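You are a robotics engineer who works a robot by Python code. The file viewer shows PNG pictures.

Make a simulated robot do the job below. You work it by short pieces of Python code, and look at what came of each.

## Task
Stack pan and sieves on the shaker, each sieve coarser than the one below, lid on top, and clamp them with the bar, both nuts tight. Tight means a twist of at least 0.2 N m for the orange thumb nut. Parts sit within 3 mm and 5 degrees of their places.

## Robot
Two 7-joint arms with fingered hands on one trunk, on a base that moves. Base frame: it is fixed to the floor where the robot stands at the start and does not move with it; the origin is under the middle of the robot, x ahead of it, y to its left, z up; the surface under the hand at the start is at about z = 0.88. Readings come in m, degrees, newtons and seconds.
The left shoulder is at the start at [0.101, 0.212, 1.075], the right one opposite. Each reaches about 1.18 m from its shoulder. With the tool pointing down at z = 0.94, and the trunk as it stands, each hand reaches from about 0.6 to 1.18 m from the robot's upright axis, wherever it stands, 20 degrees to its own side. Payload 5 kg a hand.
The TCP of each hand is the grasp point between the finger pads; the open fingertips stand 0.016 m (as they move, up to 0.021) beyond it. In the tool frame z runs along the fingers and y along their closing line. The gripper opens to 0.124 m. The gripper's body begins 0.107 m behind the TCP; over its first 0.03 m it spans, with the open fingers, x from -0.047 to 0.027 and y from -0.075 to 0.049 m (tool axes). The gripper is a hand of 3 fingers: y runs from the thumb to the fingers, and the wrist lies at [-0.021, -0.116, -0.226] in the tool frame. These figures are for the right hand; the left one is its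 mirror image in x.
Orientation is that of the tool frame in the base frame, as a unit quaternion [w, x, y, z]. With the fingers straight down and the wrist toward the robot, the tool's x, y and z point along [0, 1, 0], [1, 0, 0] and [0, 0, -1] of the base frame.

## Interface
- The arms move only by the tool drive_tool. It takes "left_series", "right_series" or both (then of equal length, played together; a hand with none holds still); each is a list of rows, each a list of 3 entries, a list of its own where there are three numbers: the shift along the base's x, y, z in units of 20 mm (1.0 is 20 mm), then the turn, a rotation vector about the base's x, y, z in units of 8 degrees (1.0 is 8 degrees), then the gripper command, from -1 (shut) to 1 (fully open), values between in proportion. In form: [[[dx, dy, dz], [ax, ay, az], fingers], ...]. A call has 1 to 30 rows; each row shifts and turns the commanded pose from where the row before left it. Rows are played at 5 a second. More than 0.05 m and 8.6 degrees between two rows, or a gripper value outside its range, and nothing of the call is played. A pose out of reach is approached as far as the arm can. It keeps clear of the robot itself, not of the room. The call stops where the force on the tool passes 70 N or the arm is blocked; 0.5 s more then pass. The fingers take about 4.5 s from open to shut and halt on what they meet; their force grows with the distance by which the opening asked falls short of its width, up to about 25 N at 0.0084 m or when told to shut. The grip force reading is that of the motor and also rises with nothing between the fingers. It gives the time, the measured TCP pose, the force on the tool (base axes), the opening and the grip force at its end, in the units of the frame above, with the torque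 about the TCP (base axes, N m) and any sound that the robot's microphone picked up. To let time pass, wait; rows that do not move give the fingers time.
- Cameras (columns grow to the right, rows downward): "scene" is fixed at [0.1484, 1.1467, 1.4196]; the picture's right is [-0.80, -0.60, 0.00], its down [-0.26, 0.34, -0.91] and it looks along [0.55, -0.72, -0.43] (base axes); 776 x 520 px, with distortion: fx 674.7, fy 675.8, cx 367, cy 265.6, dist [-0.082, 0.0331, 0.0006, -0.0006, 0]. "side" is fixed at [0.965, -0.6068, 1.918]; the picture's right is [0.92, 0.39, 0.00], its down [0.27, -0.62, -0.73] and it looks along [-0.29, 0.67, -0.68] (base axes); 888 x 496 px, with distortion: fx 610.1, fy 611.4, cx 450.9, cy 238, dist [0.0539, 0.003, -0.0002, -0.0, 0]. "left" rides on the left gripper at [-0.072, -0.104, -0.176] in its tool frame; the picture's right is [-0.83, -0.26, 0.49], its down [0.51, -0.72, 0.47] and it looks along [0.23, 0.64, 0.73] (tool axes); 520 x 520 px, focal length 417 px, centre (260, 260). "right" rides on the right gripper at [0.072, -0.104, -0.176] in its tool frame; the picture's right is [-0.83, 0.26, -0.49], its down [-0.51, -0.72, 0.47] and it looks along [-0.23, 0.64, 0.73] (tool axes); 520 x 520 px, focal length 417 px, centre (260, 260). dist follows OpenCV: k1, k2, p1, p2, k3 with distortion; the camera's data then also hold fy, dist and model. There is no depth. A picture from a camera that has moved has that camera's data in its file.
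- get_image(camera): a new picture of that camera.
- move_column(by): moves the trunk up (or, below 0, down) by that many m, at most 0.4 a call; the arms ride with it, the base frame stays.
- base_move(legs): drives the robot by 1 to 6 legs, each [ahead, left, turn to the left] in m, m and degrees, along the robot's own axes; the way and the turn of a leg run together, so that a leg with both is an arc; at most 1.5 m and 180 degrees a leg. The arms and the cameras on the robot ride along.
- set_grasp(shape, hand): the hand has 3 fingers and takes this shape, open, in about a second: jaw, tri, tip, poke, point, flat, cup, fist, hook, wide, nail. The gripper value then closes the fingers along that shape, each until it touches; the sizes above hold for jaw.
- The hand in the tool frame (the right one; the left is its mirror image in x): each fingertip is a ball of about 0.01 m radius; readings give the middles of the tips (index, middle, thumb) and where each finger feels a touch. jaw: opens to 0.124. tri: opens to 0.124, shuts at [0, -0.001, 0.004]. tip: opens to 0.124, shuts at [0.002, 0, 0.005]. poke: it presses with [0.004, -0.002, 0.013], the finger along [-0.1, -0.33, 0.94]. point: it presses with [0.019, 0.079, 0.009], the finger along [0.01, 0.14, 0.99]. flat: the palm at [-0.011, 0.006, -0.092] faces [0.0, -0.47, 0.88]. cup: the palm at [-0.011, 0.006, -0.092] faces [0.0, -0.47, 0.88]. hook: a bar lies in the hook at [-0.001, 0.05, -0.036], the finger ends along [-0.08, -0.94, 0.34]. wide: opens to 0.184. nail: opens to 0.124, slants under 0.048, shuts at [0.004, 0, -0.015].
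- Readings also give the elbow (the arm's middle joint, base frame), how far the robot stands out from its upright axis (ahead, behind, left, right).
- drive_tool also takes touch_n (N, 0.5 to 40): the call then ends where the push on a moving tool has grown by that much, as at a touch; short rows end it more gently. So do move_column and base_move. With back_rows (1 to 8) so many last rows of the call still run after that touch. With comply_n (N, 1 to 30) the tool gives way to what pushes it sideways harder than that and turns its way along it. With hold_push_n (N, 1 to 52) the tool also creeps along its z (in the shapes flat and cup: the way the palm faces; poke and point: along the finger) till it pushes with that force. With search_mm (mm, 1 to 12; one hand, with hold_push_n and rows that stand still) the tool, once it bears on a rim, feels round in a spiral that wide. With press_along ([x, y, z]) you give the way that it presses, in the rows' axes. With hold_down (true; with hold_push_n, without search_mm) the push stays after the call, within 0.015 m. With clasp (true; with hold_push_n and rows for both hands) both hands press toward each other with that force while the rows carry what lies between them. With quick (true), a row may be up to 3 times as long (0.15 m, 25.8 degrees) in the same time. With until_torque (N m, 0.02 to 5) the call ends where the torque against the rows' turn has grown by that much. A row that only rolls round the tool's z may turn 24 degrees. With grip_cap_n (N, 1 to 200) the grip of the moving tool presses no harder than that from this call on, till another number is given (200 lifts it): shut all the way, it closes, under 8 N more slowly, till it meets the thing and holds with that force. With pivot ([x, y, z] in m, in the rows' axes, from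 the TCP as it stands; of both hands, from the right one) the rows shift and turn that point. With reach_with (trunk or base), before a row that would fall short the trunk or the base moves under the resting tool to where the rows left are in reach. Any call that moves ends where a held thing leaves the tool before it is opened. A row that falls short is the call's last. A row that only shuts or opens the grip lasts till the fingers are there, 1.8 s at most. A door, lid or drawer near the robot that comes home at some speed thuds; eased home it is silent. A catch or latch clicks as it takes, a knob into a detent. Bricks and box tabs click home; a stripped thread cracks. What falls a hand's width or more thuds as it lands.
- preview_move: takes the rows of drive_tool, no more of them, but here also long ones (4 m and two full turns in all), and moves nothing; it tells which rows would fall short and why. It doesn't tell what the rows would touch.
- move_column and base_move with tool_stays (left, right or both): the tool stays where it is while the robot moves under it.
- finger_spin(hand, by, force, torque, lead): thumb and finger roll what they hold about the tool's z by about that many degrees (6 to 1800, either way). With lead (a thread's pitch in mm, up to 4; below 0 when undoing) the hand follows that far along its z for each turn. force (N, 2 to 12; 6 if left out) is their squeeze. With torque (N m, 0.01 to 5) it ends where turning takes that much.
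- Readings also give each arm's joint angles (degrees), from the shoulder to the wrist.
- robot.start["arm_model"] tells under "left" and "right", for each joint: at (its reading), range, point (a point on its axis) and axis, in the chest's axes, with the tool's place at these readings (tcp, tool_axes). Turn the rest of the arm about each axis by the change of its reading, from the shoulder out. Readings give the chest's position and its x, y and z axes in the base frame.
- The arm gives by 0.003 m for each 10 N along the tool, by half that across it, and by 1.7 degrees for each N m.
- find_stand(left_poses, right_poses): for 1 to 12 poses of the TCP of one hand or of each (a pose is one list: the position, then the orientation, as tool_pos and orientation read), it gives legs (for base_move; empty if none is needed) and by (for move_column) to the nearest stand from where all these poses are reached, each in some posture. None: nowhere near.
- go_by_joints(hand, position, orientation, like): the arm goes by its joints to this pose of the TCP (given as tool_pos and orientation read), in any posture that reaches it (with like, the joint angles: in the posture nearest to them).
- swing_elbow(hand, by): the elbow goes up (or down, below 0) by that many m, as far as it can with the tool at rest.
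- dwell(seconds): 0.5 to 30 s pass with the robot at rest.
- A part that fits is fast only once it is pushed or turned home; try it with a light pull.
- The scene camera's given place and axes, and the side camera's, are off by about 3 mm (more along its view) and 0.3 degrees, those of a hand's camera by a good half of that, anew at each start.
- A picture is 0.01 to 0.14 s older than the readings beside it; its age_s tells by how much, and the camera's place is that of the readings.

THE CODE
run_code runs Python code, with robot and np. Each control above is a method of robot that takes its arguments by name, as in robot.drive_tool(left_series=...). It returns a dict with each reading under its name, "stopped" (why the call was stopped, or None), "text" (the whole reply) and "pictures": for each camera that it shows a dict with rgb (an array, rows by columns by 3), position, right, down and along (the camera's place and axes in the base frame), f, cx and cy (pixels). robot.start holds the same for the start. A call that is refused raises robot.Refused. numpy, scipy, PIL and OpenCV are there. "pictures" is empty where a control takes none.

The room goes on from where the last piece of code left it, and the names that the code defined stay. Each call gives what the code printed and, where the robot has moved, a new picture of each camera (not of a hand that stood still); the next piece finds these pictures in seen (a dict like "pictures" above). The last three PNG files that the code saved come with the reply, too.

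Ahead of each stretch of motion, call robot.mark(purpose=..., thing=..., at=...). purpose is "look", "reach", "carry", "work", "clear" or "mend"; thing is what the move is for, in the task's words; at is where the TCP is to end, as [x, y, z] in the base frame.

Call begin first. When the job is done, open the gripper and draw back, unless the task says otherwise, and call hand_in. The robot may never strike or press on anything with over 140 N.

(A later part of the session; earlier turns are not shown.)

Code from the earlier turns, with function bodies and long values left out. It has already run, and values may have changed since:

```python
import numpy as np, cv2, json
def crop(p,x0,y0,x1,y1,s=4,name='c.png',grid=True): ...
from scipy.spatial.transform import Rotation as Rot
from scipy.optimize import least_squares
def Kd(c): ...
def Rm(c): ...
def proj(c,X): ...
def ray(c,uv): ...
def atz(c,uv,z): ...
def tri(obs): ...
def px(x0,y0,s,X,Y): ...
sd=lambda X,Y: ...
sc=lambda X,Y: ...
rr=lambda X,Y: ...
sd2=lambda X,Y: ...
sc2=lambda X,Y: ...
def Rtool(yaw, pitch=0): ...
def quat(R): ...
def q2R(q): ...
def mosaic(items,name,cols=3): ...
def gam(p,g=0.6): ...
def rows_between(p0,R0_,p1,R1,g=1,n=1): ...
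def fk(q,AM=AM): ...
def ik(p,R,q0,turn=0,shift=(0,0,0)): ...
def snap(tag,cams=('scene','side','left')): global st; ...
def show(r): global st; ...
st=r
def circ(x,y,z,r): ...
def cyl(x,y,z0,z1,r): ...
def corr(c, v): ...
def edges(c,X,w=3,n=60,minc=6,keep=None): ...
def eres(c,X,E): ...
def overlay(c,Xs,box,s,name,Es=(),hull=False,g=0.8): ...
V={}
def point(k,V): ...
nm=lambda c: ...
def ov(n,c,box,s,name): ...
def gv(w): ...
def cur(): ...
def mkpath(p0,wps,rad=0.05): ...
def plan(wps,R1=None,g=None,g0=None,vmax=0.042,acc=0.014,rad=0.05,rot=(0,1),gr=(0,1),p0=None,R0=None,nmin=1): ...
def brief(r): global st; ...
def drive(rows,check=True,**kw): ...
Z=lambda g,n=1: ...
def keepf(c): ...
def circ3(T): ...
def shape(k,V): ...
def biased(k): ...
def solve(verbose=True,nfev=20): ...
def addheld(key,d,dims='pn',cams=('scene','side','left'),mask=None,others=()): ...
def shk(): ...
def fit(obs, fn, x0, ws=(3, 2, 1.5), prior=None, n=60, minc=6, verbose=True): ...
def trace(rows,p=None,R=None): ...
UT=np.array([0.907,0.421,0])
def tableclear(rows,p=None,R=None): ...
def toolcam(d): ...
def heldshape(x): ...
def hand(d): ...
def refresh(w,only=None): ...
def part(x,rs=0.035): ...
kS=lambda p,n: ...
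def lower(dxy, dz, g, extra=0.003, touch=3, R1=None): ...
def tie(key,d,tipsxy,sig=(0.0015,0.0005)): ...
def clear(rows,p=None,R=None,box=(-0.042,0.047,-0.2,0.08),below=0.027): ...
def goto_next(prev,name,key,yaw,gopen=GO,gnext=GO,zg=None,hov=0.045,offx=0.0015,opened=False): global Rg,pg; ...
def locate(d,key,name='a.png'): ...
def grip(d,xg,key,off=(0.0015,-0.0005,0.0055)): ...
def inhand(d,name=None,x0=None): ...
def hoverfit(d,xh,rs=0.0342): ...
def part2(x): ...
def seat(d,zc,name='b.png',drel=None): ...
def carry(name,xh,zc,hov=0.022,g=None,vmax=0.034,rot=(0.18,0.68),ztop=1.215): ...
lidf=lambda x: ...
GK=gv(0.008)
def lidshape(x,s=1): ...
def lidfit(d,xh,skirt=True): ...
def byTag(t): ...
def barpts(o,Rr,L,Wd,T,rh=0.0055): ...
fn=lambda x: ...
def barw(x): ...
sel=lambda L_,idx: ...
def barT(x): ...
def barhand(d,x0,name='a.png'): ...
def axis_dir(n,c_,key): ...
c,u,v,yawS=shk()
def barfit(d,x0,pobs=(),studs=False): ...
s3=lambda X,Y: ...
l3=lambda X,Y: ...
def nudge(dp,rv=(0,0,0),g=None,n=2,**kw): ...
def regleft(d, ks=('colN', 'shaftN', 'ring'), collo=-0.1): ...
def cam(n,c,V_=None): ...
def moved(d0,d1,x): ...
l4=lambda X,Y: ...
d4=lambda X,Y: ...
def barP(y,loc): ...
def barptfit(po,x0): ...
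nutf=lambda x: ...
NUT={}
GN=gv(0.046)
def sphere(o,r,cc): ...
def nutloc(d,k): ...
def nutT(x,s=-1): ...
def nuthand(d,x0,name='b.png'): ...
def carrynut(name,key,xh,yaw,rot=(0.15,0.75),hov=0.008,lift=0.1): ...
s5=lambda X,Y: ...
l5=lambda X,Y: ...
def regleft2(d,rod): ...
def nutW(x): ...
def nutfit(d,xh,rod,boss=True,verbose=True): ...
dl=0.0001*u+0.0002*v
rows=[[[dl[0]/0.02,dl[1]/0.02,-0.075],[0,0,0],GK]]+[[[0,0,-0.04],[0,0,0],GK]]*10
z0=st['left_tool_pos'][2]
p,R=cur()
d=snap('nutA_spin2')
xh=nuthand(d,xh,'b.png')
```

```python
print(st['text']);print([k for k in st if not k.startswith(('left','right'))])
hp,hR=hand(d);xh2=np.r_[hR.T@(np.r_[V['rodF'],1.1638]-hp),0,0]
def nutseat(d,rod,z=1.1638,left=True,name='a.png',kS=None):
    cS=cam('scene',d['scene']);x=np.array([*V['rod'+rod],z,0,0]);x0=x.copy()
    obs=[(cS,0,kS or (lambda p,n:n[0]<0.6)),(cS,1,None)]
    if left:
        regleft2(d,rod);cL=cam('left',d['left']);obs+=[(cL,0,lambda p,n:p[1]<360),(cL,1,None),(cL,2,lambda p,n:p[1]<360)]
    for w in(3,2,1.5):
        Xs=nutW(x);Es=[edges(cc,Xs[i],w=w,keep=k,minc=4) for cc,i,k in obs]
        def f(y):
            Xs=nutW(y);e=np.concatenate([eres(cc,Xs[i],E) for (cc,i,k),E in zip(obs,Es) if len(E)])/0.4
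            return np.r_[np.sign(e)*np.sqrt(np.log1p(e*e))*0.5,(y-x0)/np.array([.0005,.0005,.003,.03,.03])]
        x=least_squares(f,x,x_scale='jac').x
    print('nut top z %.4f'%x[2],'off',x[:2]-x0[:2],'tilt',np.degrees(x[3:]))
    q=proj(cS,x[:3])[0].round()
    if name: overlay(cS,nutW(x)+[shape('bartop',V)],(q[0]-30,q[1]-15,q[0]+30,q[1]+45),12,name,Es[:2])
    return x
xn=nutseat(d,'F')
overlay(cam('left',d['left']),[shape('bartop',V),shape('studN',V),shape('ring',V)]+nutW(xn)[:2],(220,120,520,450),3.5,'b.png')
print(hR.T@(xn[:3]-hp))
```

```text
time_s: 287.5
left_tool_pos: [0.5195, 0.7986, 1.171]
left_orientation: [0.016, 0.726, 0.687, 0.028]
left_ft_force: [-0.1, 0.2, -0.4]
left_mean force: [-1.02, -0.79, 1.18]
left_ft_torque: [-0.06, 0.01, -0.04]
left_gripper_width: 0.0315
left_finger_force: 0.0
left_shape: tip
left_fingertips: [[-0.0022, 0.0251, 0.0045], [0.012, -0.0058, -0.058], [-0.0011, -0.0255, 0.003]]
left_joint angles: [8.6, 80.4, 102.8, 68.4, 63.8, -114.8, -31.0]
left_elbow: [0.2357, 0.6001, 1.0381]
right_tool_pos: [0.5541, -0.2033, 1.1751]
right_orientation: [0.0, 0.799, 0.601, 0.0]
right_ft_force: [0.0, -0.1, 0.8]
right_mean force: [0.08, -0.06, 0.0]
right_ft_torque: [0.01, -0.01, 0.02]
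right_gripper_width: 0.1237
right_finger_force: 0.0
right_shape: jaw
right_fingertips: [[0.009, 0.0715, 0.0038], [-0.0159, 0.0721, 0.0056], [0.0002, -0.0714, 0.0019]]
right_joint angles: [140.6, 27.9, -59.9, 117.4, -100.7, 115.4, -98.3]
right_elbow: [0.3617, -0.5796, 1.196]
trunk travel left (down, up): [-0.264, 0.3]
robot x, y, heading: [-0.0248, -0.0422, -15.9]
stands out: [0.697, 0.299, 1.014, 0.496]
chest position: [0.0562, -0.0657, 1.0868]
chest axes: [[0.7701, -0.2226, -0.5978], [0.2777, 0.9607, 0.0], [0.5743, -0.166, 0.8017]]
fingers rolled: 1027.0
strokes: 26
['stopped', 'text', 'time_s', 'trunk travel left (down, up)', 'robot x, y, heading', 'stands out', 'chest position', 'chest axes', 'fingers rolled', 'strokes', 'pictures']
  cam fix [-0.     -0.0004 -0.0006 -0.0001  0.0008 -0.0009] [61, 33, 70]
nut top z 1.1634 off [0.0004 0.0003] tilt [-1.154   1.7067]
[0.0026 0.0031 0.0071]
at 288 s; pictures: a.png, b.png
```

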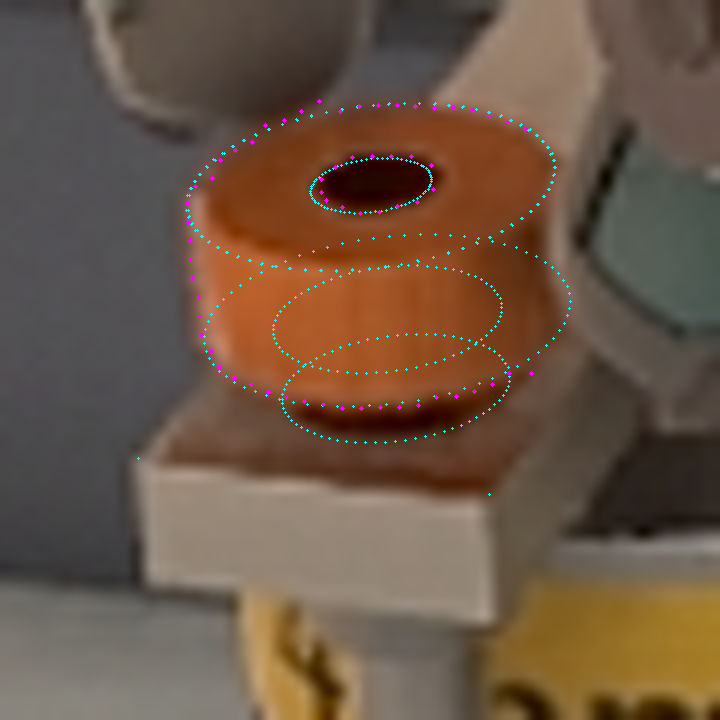

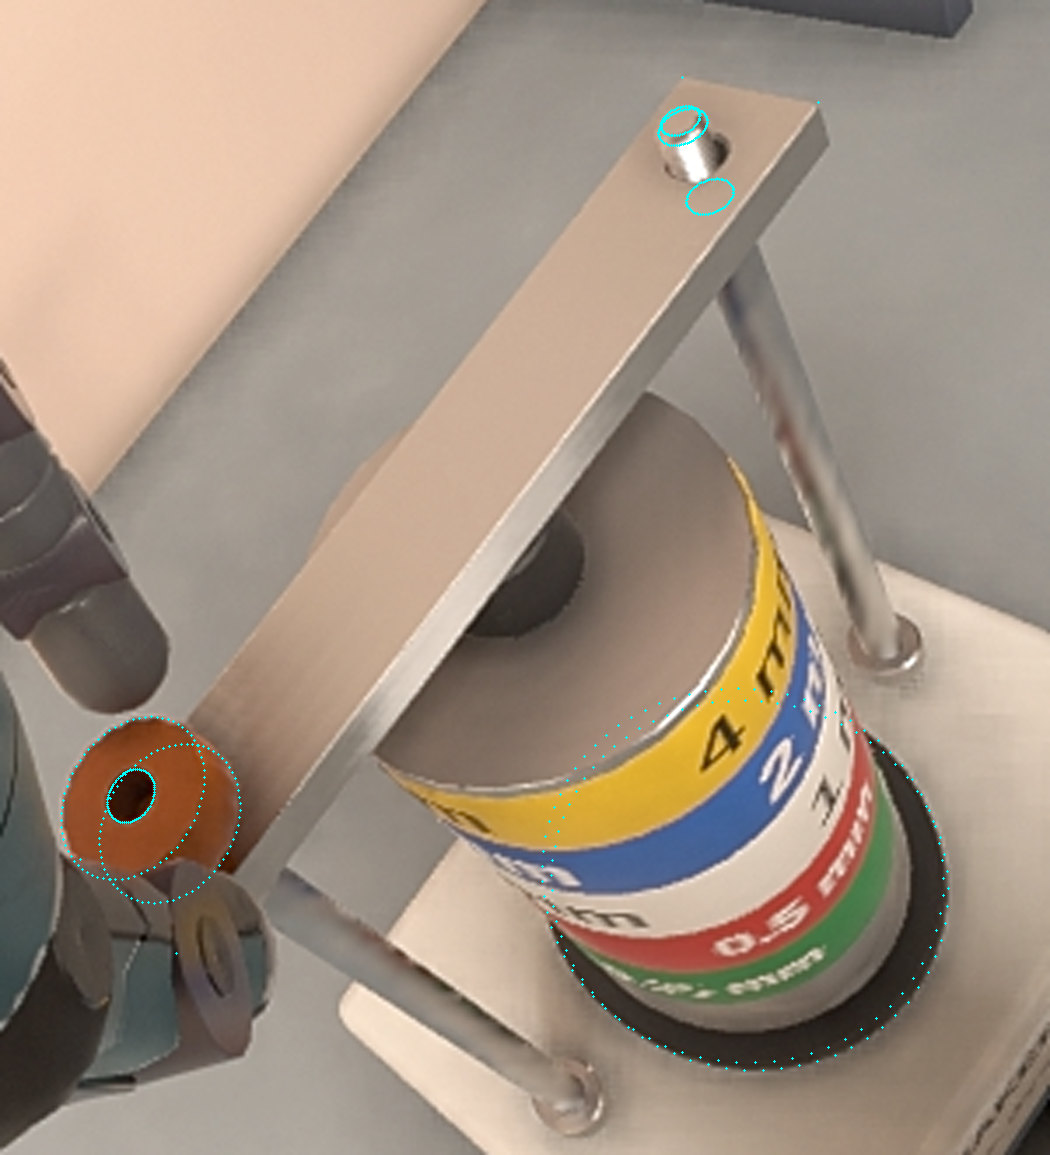

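```python
GW=gv(0.042)
robot.mark(purpose='mend',thing='first thumb nut',at=[*V['rodF'].tolist(),1.1635])
drive(Z(GW),check=False)
brief(robot.swing_elbow(hand='left',by=0.17));d=snap('elbow_up')
hp,hR=hand(d);print(hR.T@(xn[:3]-hp))
```

```text
t 288.2 p [0.5195, 0.7986, 1.1711] yaw -3.2 z [ 0.063  0.015 -0.998] F [0.3, -0.4, 0.0] T [-0.01, -0.01, 0.04] w 0.0425 f 0.0 stopped None
  tips [[-0.001, 0.0314, 0.0048], [0.0107, -0.003, -0.0577], [0.0001, -0.0314, 0.0023]] q [8.6, 80.4, 102.8, 68.4, 63.8, -114.8, -31.0] el [0.2357, 0.6001, 1.0381]
  > left_mean force: [0.27, 0.04, -0.23]
  > left joints allow a turn about the tool's z of: [10.0, -90.0]
t 291.9 p [0.519, 0.7985, 1.1714] yaw -3.0 z [ 0.06   0.015 -0.998] F [-0.1, 0.3, -0.2] T [0.02, 0.02, -0.02] w 0.0431 f 0.0 stopped None
  tips [[-0.001, 0.0314, 0.0048], [0.0107, -0.003, -0.0577], [0.0001, -0.0325, 0.0038]] q [-65.8, 65.7, 137.4, 68.4, 100.9, -89.7, -27.6] el [0.096, 0.6067, 1.1394]
  > left hand out of reach, approached as far as the arm can: row 1
[0.0029 0.0042 0.0079]
at 292 s; pictures: scene, left, side
```

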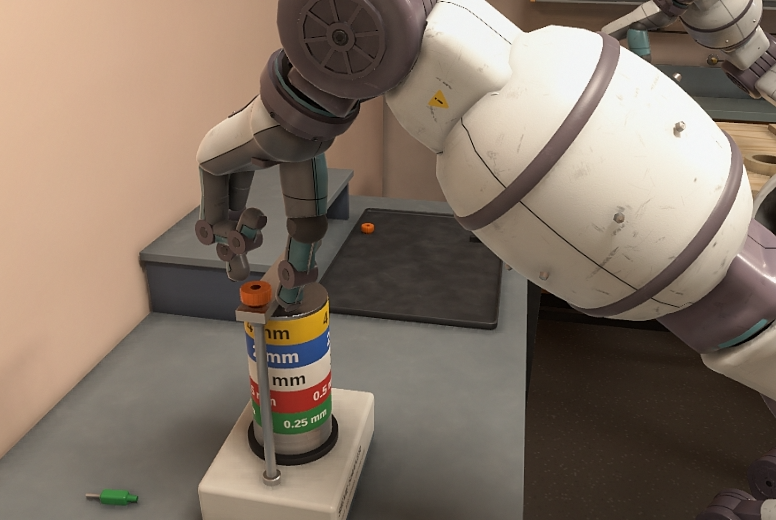

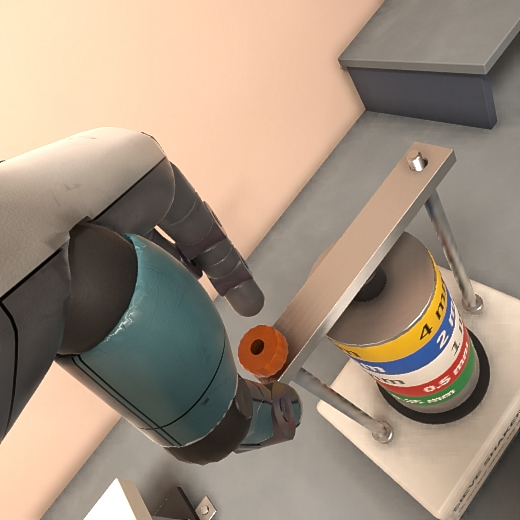

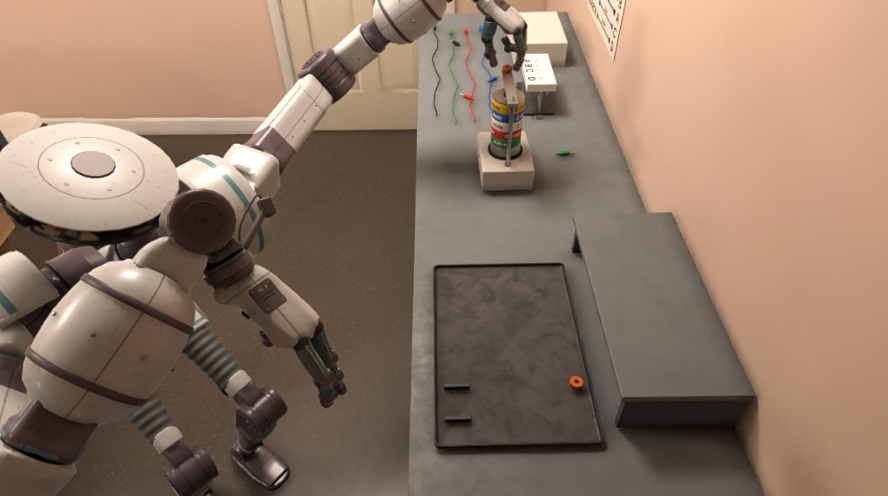

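```python
RT=Rtool(38,-2.0);print(RT[:,2])
p,R=cur();tg=p+(np.r_[V['rodF'],1.1634]-RT@np.array([-0.001,0.0003,-0.0003])-hp)
rows=plan([tg],RT,g=gv(0.038),g0=GW,acc=0.05)
turn=lambda a,n,g:[[[0,0,0],[0,0,-a/8],g]]*n
print(len(rows),robot.preview_move(left_series=rows+turn(8,6,GK))['text'])
drive(rows);d=snap('nutA_recentre');xn=nutseat(d,'F');hp,hR=hand(d);print(hR.T@(xn[:3]-hp))
xh=nuthand(d,np.r_[hR.T@(xn[:3]-hp),0.04,0],'b.png')
```

```text
[ 0.0275  0.0215 -0.9994]
6 every row is in reach
left fingertips at the last pose, as now bent (base frame): [[0.553, 0.795, 1.159], [0.519, 0.815, 1.22], [0.491, 0.807, 1.158]]
t 293.6 p [0.5219, 0.803, 1.1633] yaw 37.8 z [ 0.033  0.022 -0.999] F [0.0, 0.1, -0.8] T [0.01, 0.0, -0.04] w 0.0374 f 0.1 stopped None
  tips [[-0.0018, 0.029, 0.0051], [0.013, -0.004, -0.0571], [-0.0004, -0.0296, 0.0036]] q [-46.2, 68.9, 128.6, 82.8, 66.7, -96.7, 14.5] el [0.113, 0.6132, 1.0803]
  > left joints allow a turn about the tool's z of: [60.0, -50.0]
  cam fix [-0.0007 -0.0008  0.0003  0.0017 -0.0008  0.0001] [62, 16, 35]
nut top z 1.1634 off [0.0001 0.0001] tilt [-1.9095  0.8475]
[-0.001   0.0021 -0.0012]
fit [-0.0013  0.0005 -0.0009  0.0755 -0.0293] +- [0.0003 0.0004 0.0006 0.0148 0.0138] n [[37, 31, 40]] med [[0.32, 0.16, 0.22]]
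  tilt [ 4.3261 -1.6793]
at 294 s; pictures: scene, left, side, a.png, b.png
```

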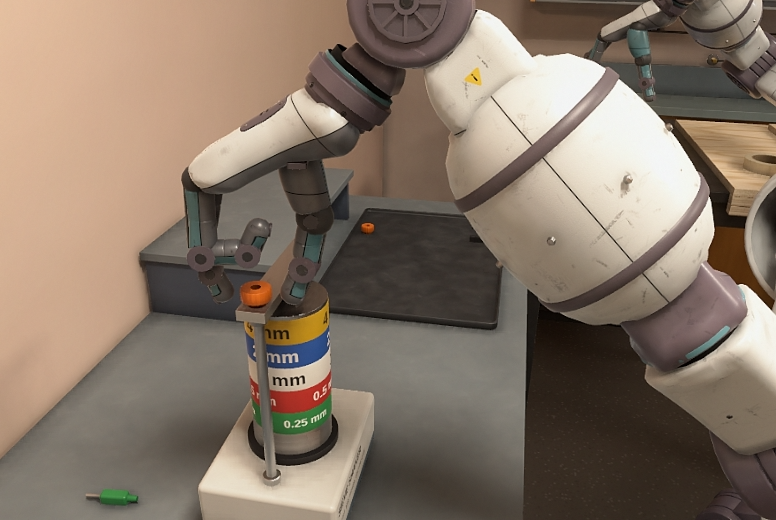

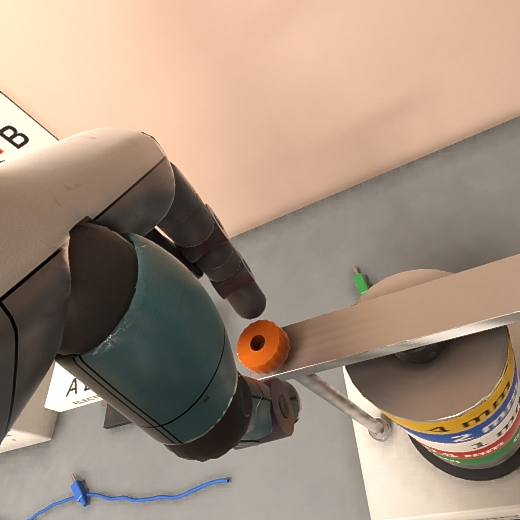

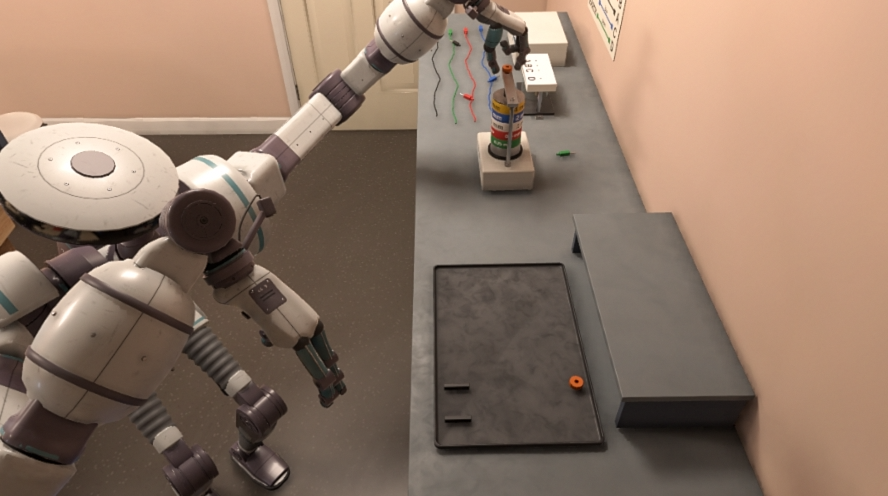

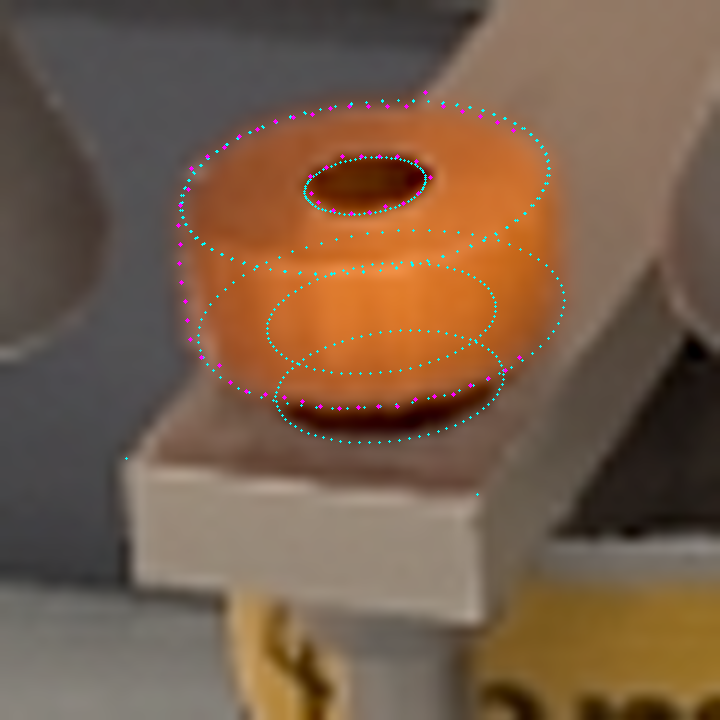

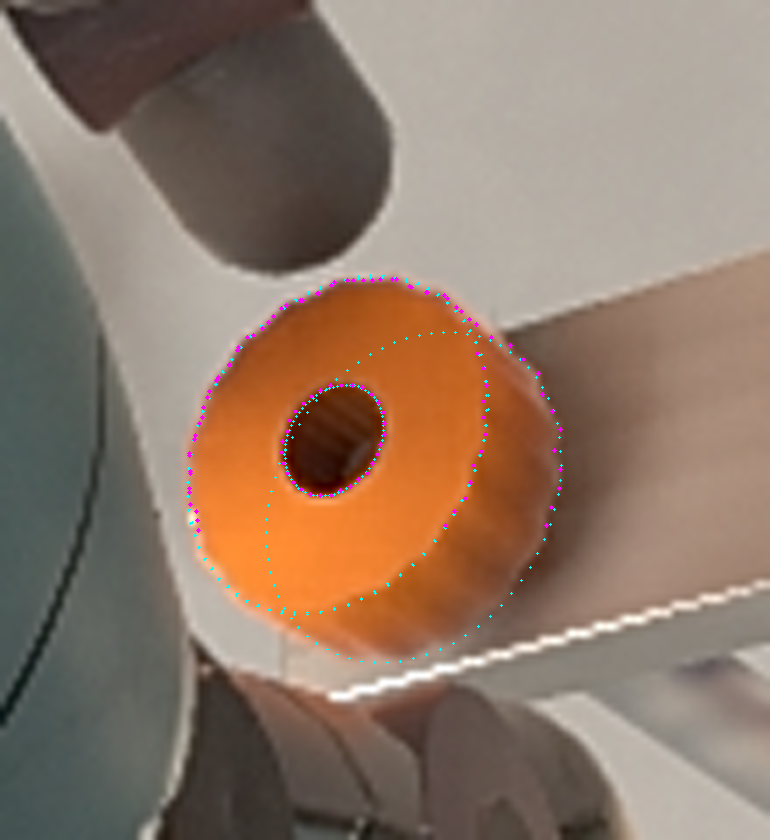

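```python
p,R=cur();robot.mark(purpose='work',thing='first thumb nut',at=p.tolist())
drive(Z(-1,2),check=False,grip_cap_n=25);d0=snap('nutA_hard')
piv=R@np.array([xh[0],xh[1],0.004])
drive(turn(2,20,-1),check=False,until_torque=0.28,pivot=piv.tolist());d=snap('nutA_turn')
mosaic([(d0['left'],265,345,50,600),(d['left'],265,345,50,600),(d0['scene'],257,295,40,600),(d['scene'],257,295,40,600)],'a.png',2)
```

```text
t 295.6 p [0.5214, 0.805, 1.1617] yaw 38.3 z [ 0.033  0.022 -0.999] F [-1.4, 5.4, 0.2] T [0.08, -0.05, 0.18] w 0.0182 f 24.6 stopped None
  tips [[-0.0112, 0.0183, 0.0061], [0.0134, -0.0033, -0.0679], [-0.0006, -0.0195, 0.0029]] q [-46.2, 68.8, 128.6, 82.8, 66.4, -96.6, 14.9] el [0.1125, 0.6128, 1.0822]
  > left_mean force: [-0.01, 2.3, -0.07]
  > left_touch: [[-0.0087, 0.013, 0.0057], -, [-0.0018, -0.0123, 0.003]]
  > left joints allow a turn about the tool's z of: [60.0, -50.0]
t 299.9 p [0.5248, 0.8008, 1.1632] yaw -1.8 z [ 0.035 -0.002 -0.999] F [1.3, -6.7, -0.5] T [-0.05, 0.01, 0.31] w 0.0181 f 24.9 stopped None
  tips [[-0.0021, 0.0179, 0.0049], [0.0127, -0.0032, -0.0717], [-0.005, -0.0199, 0.003]] q [-41.5, 74.6, 131.9, 67.6, 82.8, -102.3, -25.9] el [0.1577, 0.6109, 1.0781]
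  > left_touch: [[-0.0025, 0.0125, 0.0045], -, [-0.0023, -0.0131, 0.0032]]
  > left joints allow a turn about the tool's z of: [20.0, -90.0]
at 300 s; pictures: scene, left, side, a.png
```

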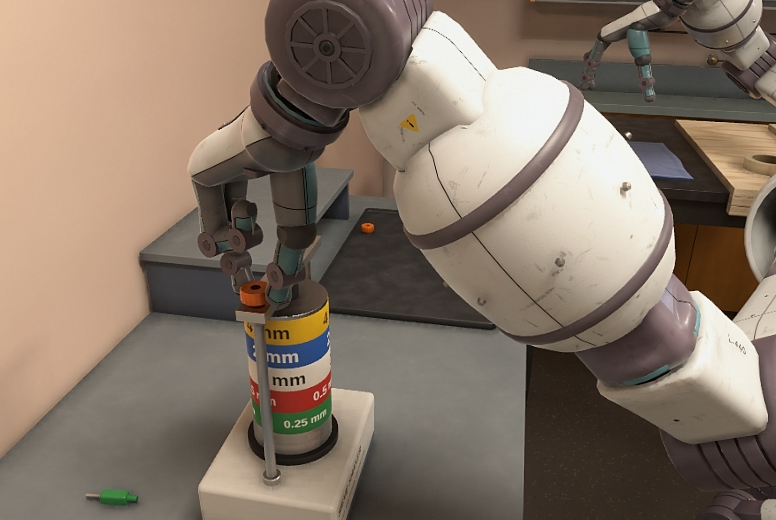

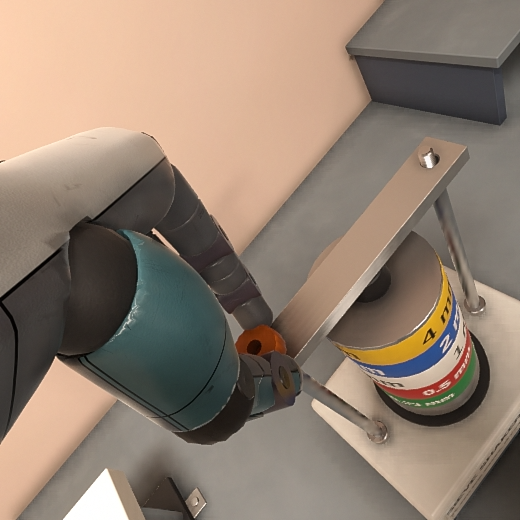

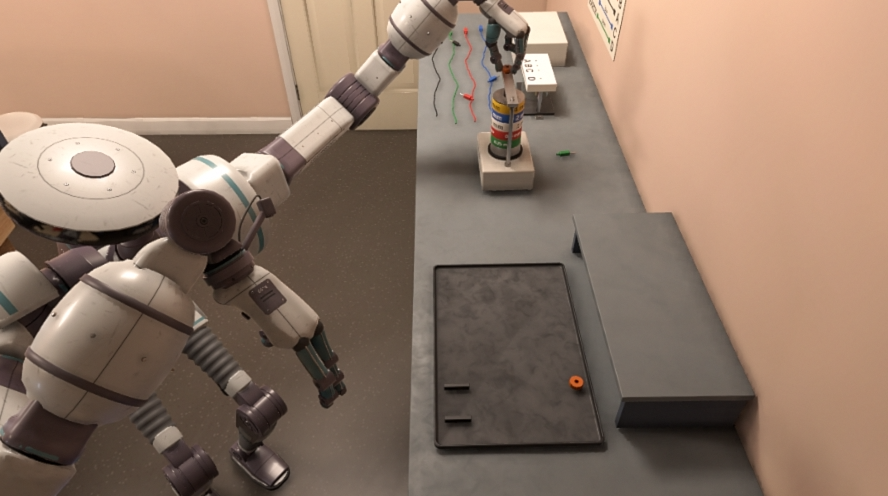

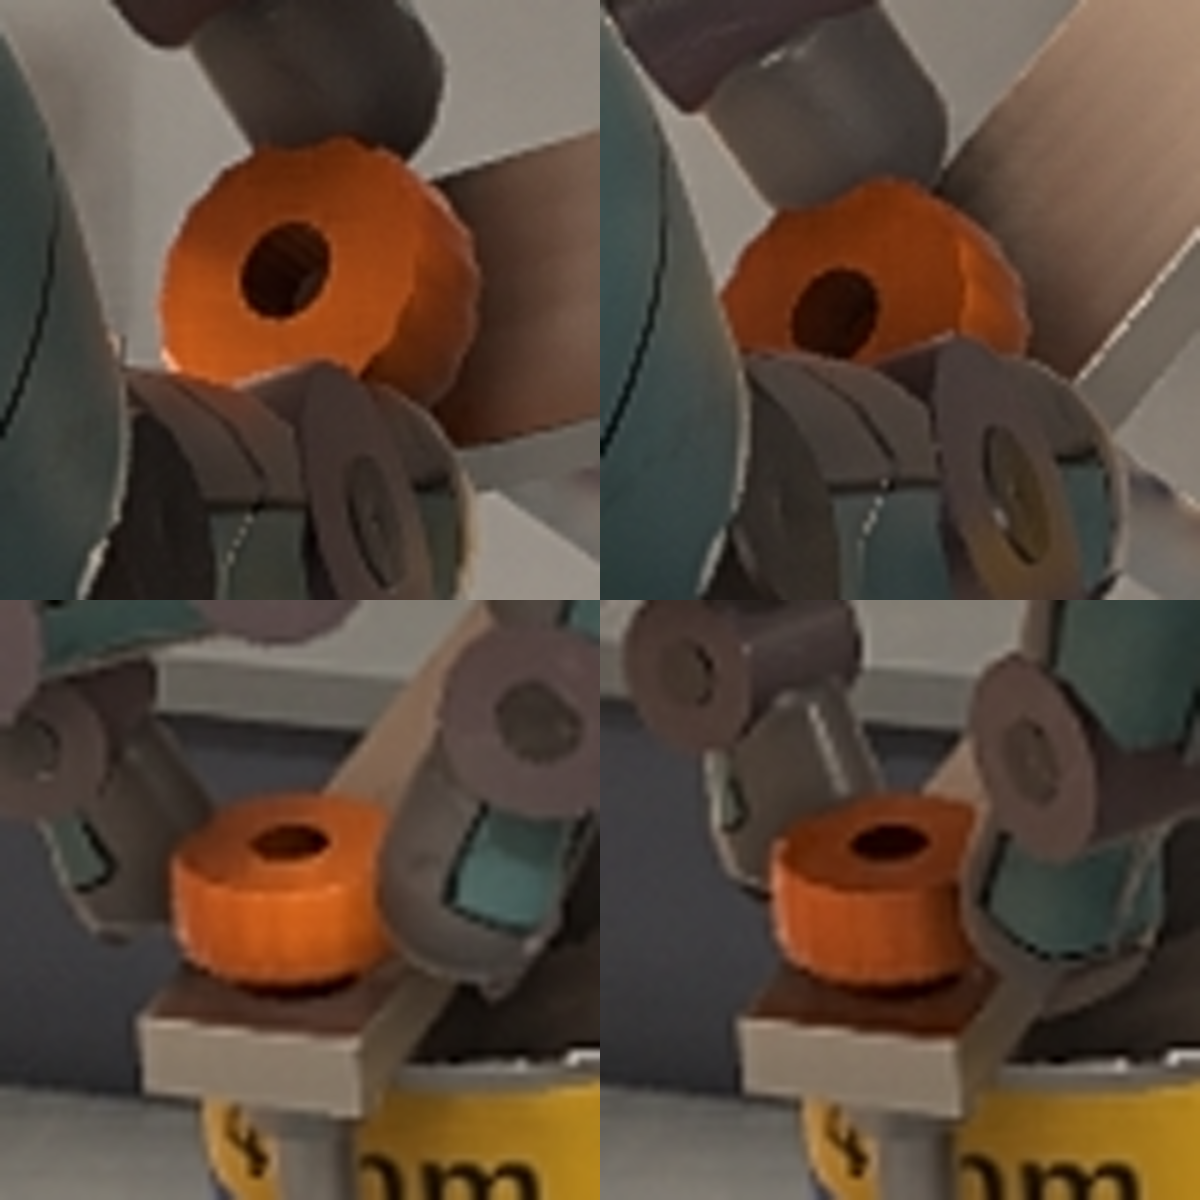

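```python
Ts=[]
for i in range(4):
    r=robot.get_image(camera='left');Ts.append(r.get('left_ft_torque'))
print(Ts,[k for k in r if k!='pictures'][:8])
brief(robot.dwell(seconds=0.5))
```

```text
[None, None, None, None] ['stopped', 'text', 'taken']
t 300.4 p [0.5246, 0.8006, 1.1631] yaw -1.6 z [ 0.035 -0.002 -0.999] F [0.4, -7.4, 0.0] T [-0.01, -0.02, 0.26] w 0.0181 f 24.7 stopped None
  tips [[-0.0021, 0.0179, 0.0049], [0.0127, -0.0032, -0.0717], [-0.004, -0.0189, 0.0026]] q [-41.5, 74.6, 131.8, 67.5, 82.8, -102.3, -25.9] el [0.1592, 0.6147, 1.0775]
  > left_mean force: [0.98, -6.46, -0.13]
  > left_touch: [[-0.0022, 0.0124, 0.0052], -, [-0.0013, -0.0123, 0.0033]]
at 300 s; pictures: scene, side
```

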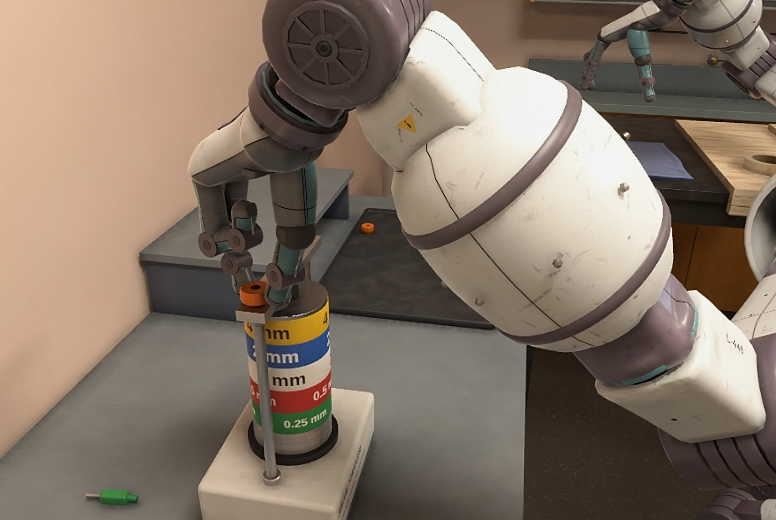

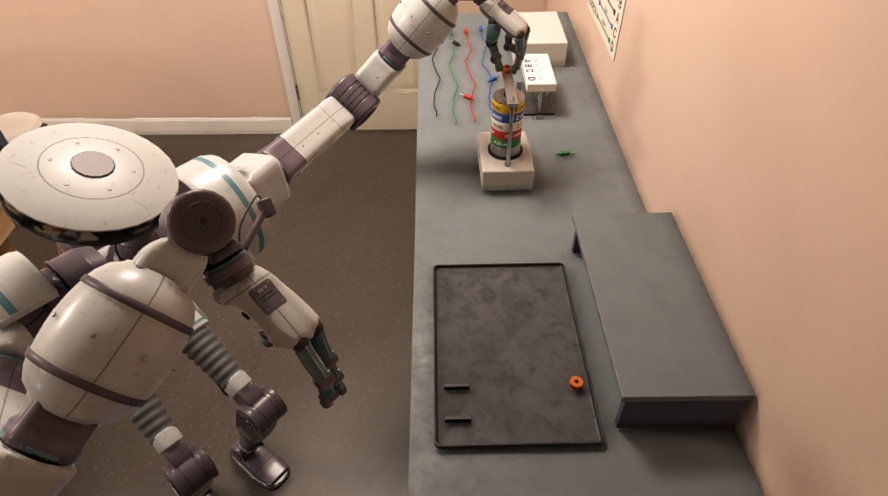

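```python
p,R=cur();top=np.r_[p[:2],1.212]
Rg=Rtool(-68,-2.4);pg=np.r_[NUT['nutB'][:2],0.9030]-Rg@np.array([-0.0012,0,0])
dirv=pg-top;dirv[2]=0;dirv/=np.linalg.norm(dirv)
rows=plan([top,top+0.3*dirv,pg+[0,0,0.16]-0.01*u,pg+[0,0,0.03]],Rg,g=GN,rad=[0.03,0.08,0.06],rot=(0.15,0.75),vmax=0.042,acc=0.012)
print(len(rows),clear(rows[3:],*trace(rows)[2],below=0.017),robot.preview_move(left_series=rows)['text'])
def shelfclear(rows):
    m=9
    for p,R in trace(rows):
        for t in [(x_,y_,z_) for x_ in(-0.031,0.037) for y_ in(-0.07,0.075) for z_ in(0.015,-0.03,-0.07,-0.1)]:
            X=p+R@np.array(t)
            if X@v<0.14: m=min(m,max(0.935-X@UT,X[2]-0.99))
    return m
print(shelfclear(rows));assert shelfclear(rows)>0.006
t_=robot.preview_move(left_series=rows)['text'];assert 'would fall short' not in t_
robot.mark(purpose='clear',thing='first thumb nut',at=top.tolist())
drive(Z(GN),check=False,grip_cap_n=10);dA=snap('nutA_released')
robot.mark(purpose='reach',thing='second thumb nut',at=pg.tolist())
rows=plan([top,top+0.3*dirv,pg+[0,0,0.16]-0.01*u,pg+[0,0,0.03]],Rg,g=GN,rad=[0.03,0.08,0.06],rot=(0.15,0.75),vmax=0.042,acc=0.012)
drive(rows);d=snap('nutB_above');xg=nutloc(d,'nutB');xn=nutseat(d,'F',left=False,name='b.png',kS=lambda p,n:True)
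```

```text
26 0.031583075967340335 every row is in reach
left fingertips at the last pose, as now bent (base frame): [[0.925, 0.105, 0.928], [0.931, 0.133, 1.003], [0.91, 0.139, 0.928]]
0.0071761301484213336
t 302.6 p [0.5229, 0.8002, 1.1621] yaw -1.6 z [ 0.035 -0.002 -0.999] F [-0.1, -0.1, 0.1] T [-0.02, 0.02, -0.02] w 0.0452 f 0.1 stopped None
  tips [[0.0004, 0.0328, 0.0046], [0.0135, -0.0046, -0.0581], [-0.0006, -0.0337, 0.0044]] q [-41.4, 74.5, 131.7, 67.7, 82.8, -102.3, -25.9] el [0.1615, 0.6091, 1.0767]
  > left_mean force: [0.21, -1.96, 0.29]
  > left joints allow a turn about the tool's z of: [20.0, -90.0]
t 308.4 p [0.921, 0.1234, 0.9331] yaw -68.3 z [ 0.011 -0.039 -0.999] F [0.2, -0.1, -0.7] T [-0.02, 0.01, 0.0] w 0.0453 f 0.1 stopped None
  tips [[0.0004, 0.0328, 0.0046], [0.0123, -0.0057, -0.057], [-0.0006, -0.0337, 0.0044]] q [-50.1, 120.2, 94.9, 74.0, 114.6, -67.2, -41.4] el [0.5028, 0.4368, 1.0945]
  > left joints allow a turn about the tool's z of: [80.0, -180.0]
fit [0.9213 0.1198 0.9031] +- [0.0002 0.0002 0.0004] n [[49, 29]] med [[0.52, 0.16]]
nut top in hand frame [-0.0026  0.0011  0.0291]
nut top z 1.1634 off [0.     0.0001] tilt [-0.1464  0.5445]
at 308 s; pictures: scene, left, side, a.png, b.png
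```

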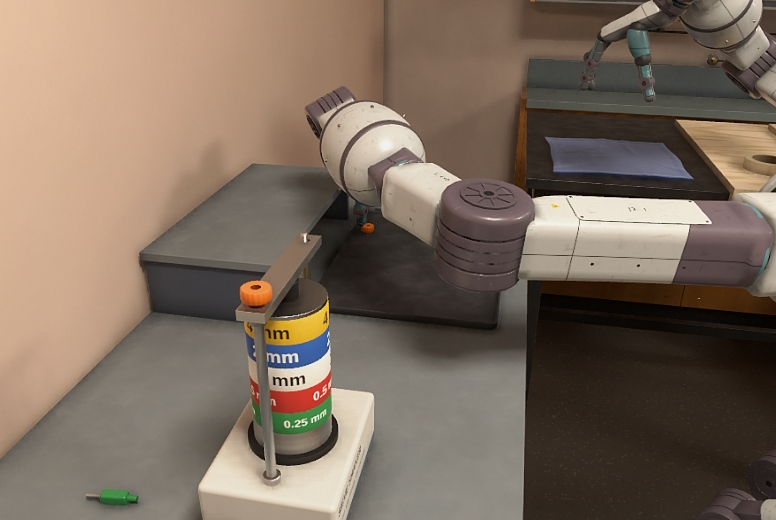

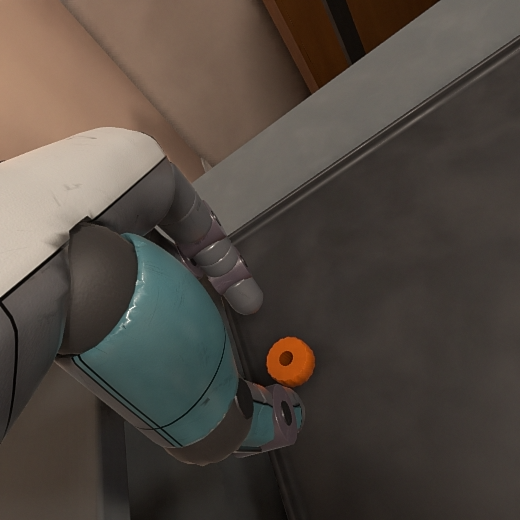

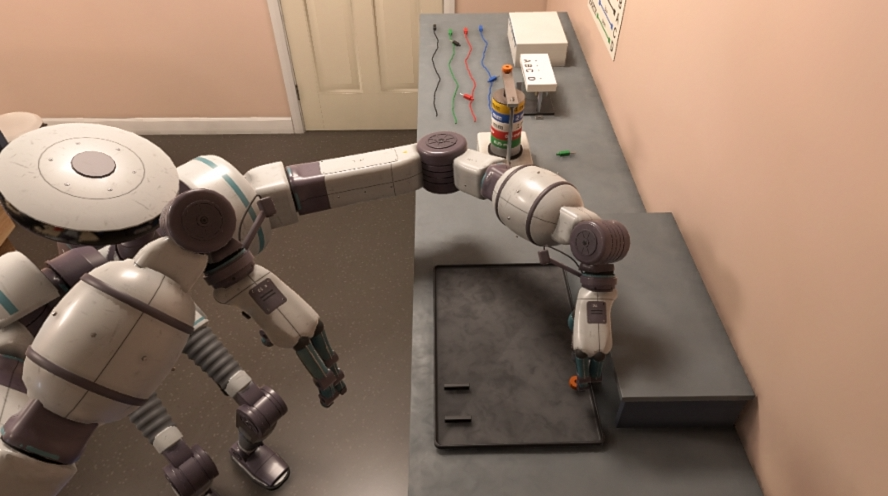

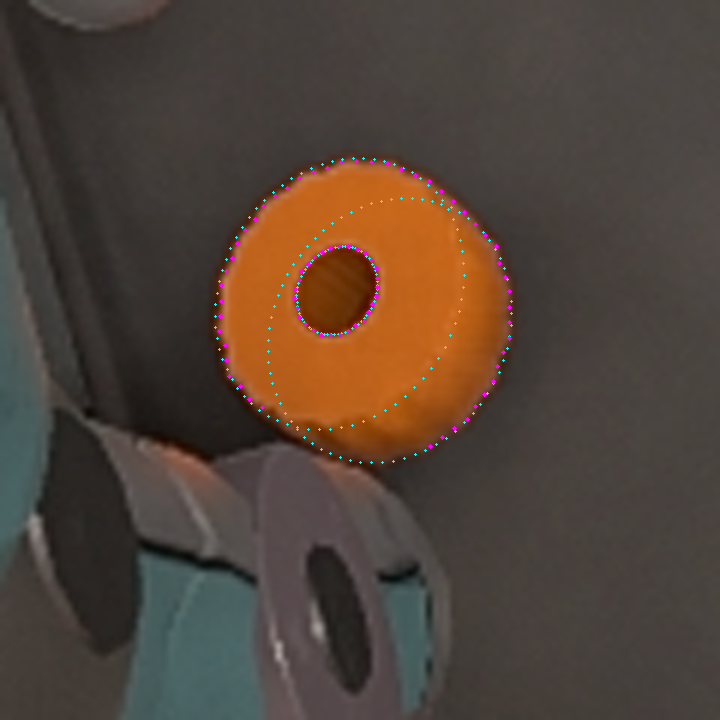

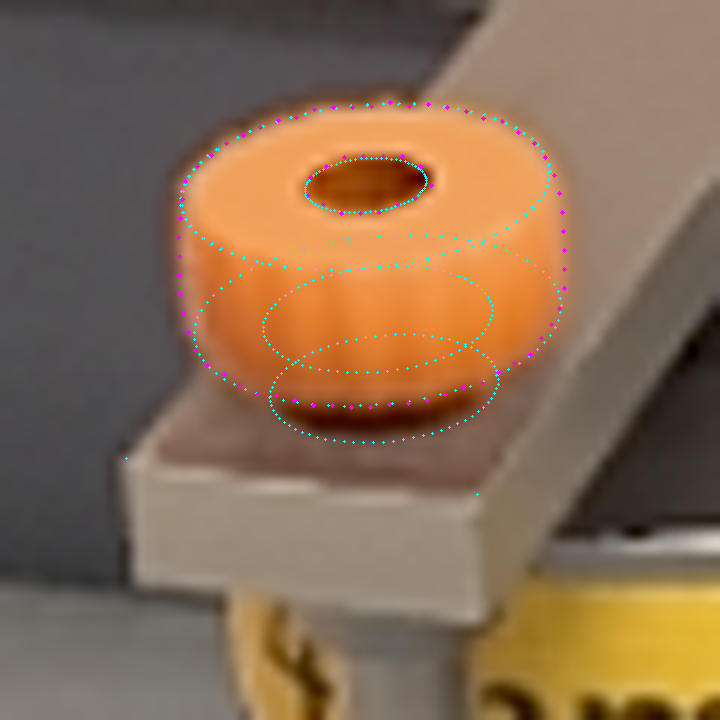

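```python
hp,hR=hand(d);p,R=cur()
tg=p+(np.array(xg)-Rg@np.array([-0.0013,-0.0003,-0.0008])-hp);print(tg-p)
r=drive(plan([tg],Rg,g=GN,acc=0.006),check=False,touch_n=4);d=snap('nutB_at');xg=nutloc(d,'nutB')
hp,hR=hand(d);e=hR.T@(xg-hp)
if r['stopped'] is None and abs(e[0]+0.001)<0.0014 and abs(e[1])<0.003 and abs(e[2]+0.0006)<0.0018:
    drive(Z(GK,2),check=False,grip_cap_n=10);d=snap('nutB_grip');xh=nuthand(d,[*e,0.04,0])
```

```text
[-0.0003 -0.0029 -0.0298]
t 310.1 p [0.922, 0.1205, 0.9033] yaw -68.3 z [ 0.011 -0.039 -0.999] F [0.4, -0.2, 0.9] T [0.04, 0.01, 0.0] w 0.0453 f 0.1 stopped None
  tips [[0.0004, 0.0328, 0.0046], [0.0123, -0.0057, -0.057], [-0.0006, -0.0337, 0.0044]] q [-49.9, 120.0, 90.8, 74.6, 116.3, -63.6, -42.7] el [0.5003, 0.4397, 1.0918]
  > left_touch: [-, -, [-0.0052, -0.0383, 0.0168]]
  > left joints allow a turn about the tool's z of: [80.0, -190.0]
fit [0.9213 0.1191 0.9031] +- [0.0002 0.0002 0.0004] n [[60, 31]] med [[0.39, 0.17]]
nut top in hand frame [-0.0012 -0.0011  0.0019]
at 310 s; pictures: scene, left, side, a.png
```

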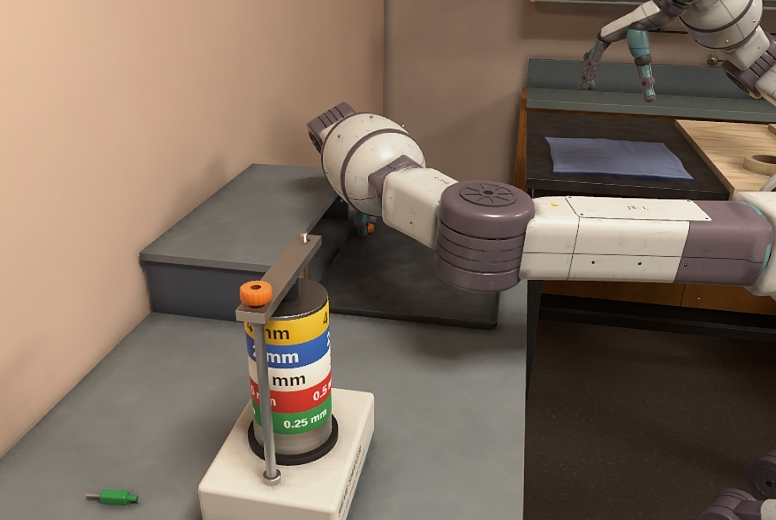

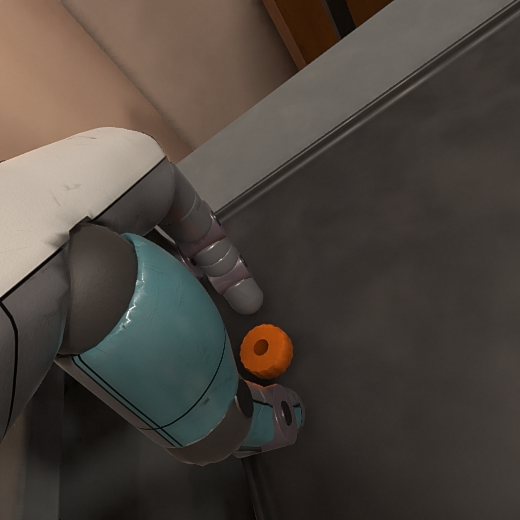

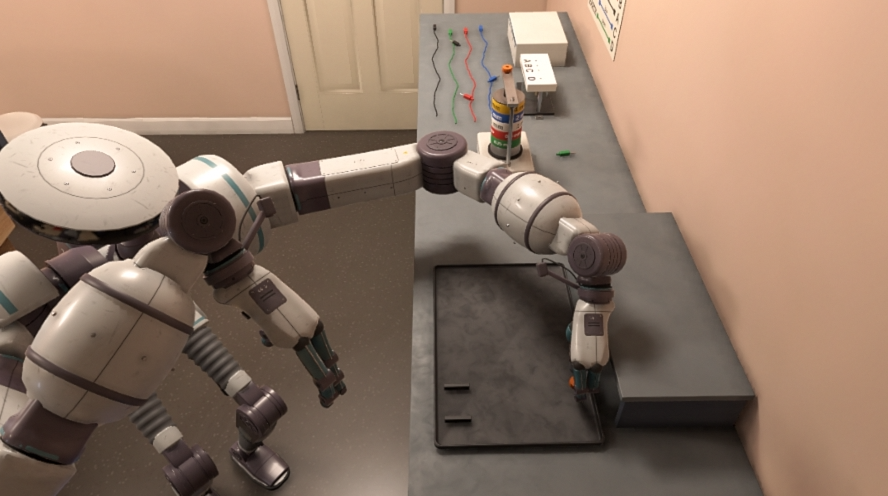

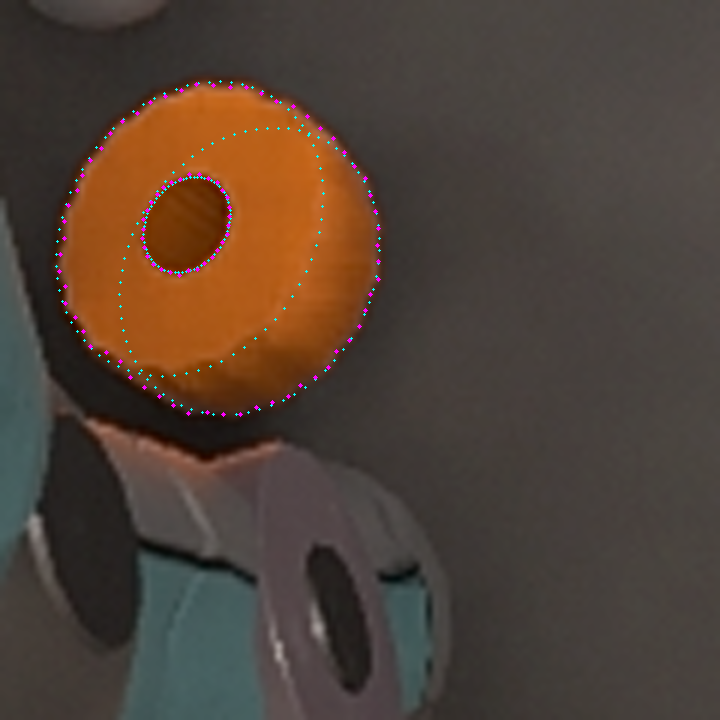

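```python
p,R=cur();rv=np.degrees(Rot.from_matrix(Rtool(-68,-0.3)@Rtool(-68,-2.4).T).as_rotvec())/8
rows=[[[0,0,0],(rv/2).tolist(),gv(0.042)],[[0,0,0],(rv/2).tolist(),gv(0.037)],[[0,0,-0.04],[0,0,0],gv(0.034)],[[0,0,-0.04],[0,0,0],gv(0.034)]]+Z(gv(0.034))+Z(GK,2)
drive(rows,check=False,grip_cap_n=10);d=snap('nutB_grip');xh=nuthand(d,[-0.001,0,0.0003,0.04,0])
```

```text
t 313.0 p [0.9213, 0.1207, 0.9029] yaw -68.4 z [ 0.002 -0.01  -1.   ] F [0.2, 0.8, 2.9] T [-0.05, -0.02, 0.04] w 0.0183 f 9.7 stopped None
  tips [[-0.0015, 0.0195, 0.0053], [0.0126, -0.0041, -0.0666], [0.0, -0.0201, 0.0042]] q [-49.3, 120.7, 90.0, 74.3, 115.2, -64.6, -41.9] el [0.5017, 0.4351, 1.0983]
  > left_mean force: [0.36, -0.39, 2.62]
  > left_touch: [[-0.003, 0.0143, 0.0078], -, [0.0, -0.0128, 0.0036]]
  > left joints allow a turn about the tool's z of: [80.0, -180.0]
fit [-0.0009  0.      0.0002  0.0229 -0.0393] +- [0.0002 0.0004 0.0006 0.0202 0.0171] n [[33, 31, 32]] med [[0.27, 0.32, 0.17]]
  tilt [ 1.3147 -2.2528]
at 313 s; pictures: scene, left, side, b.png
```

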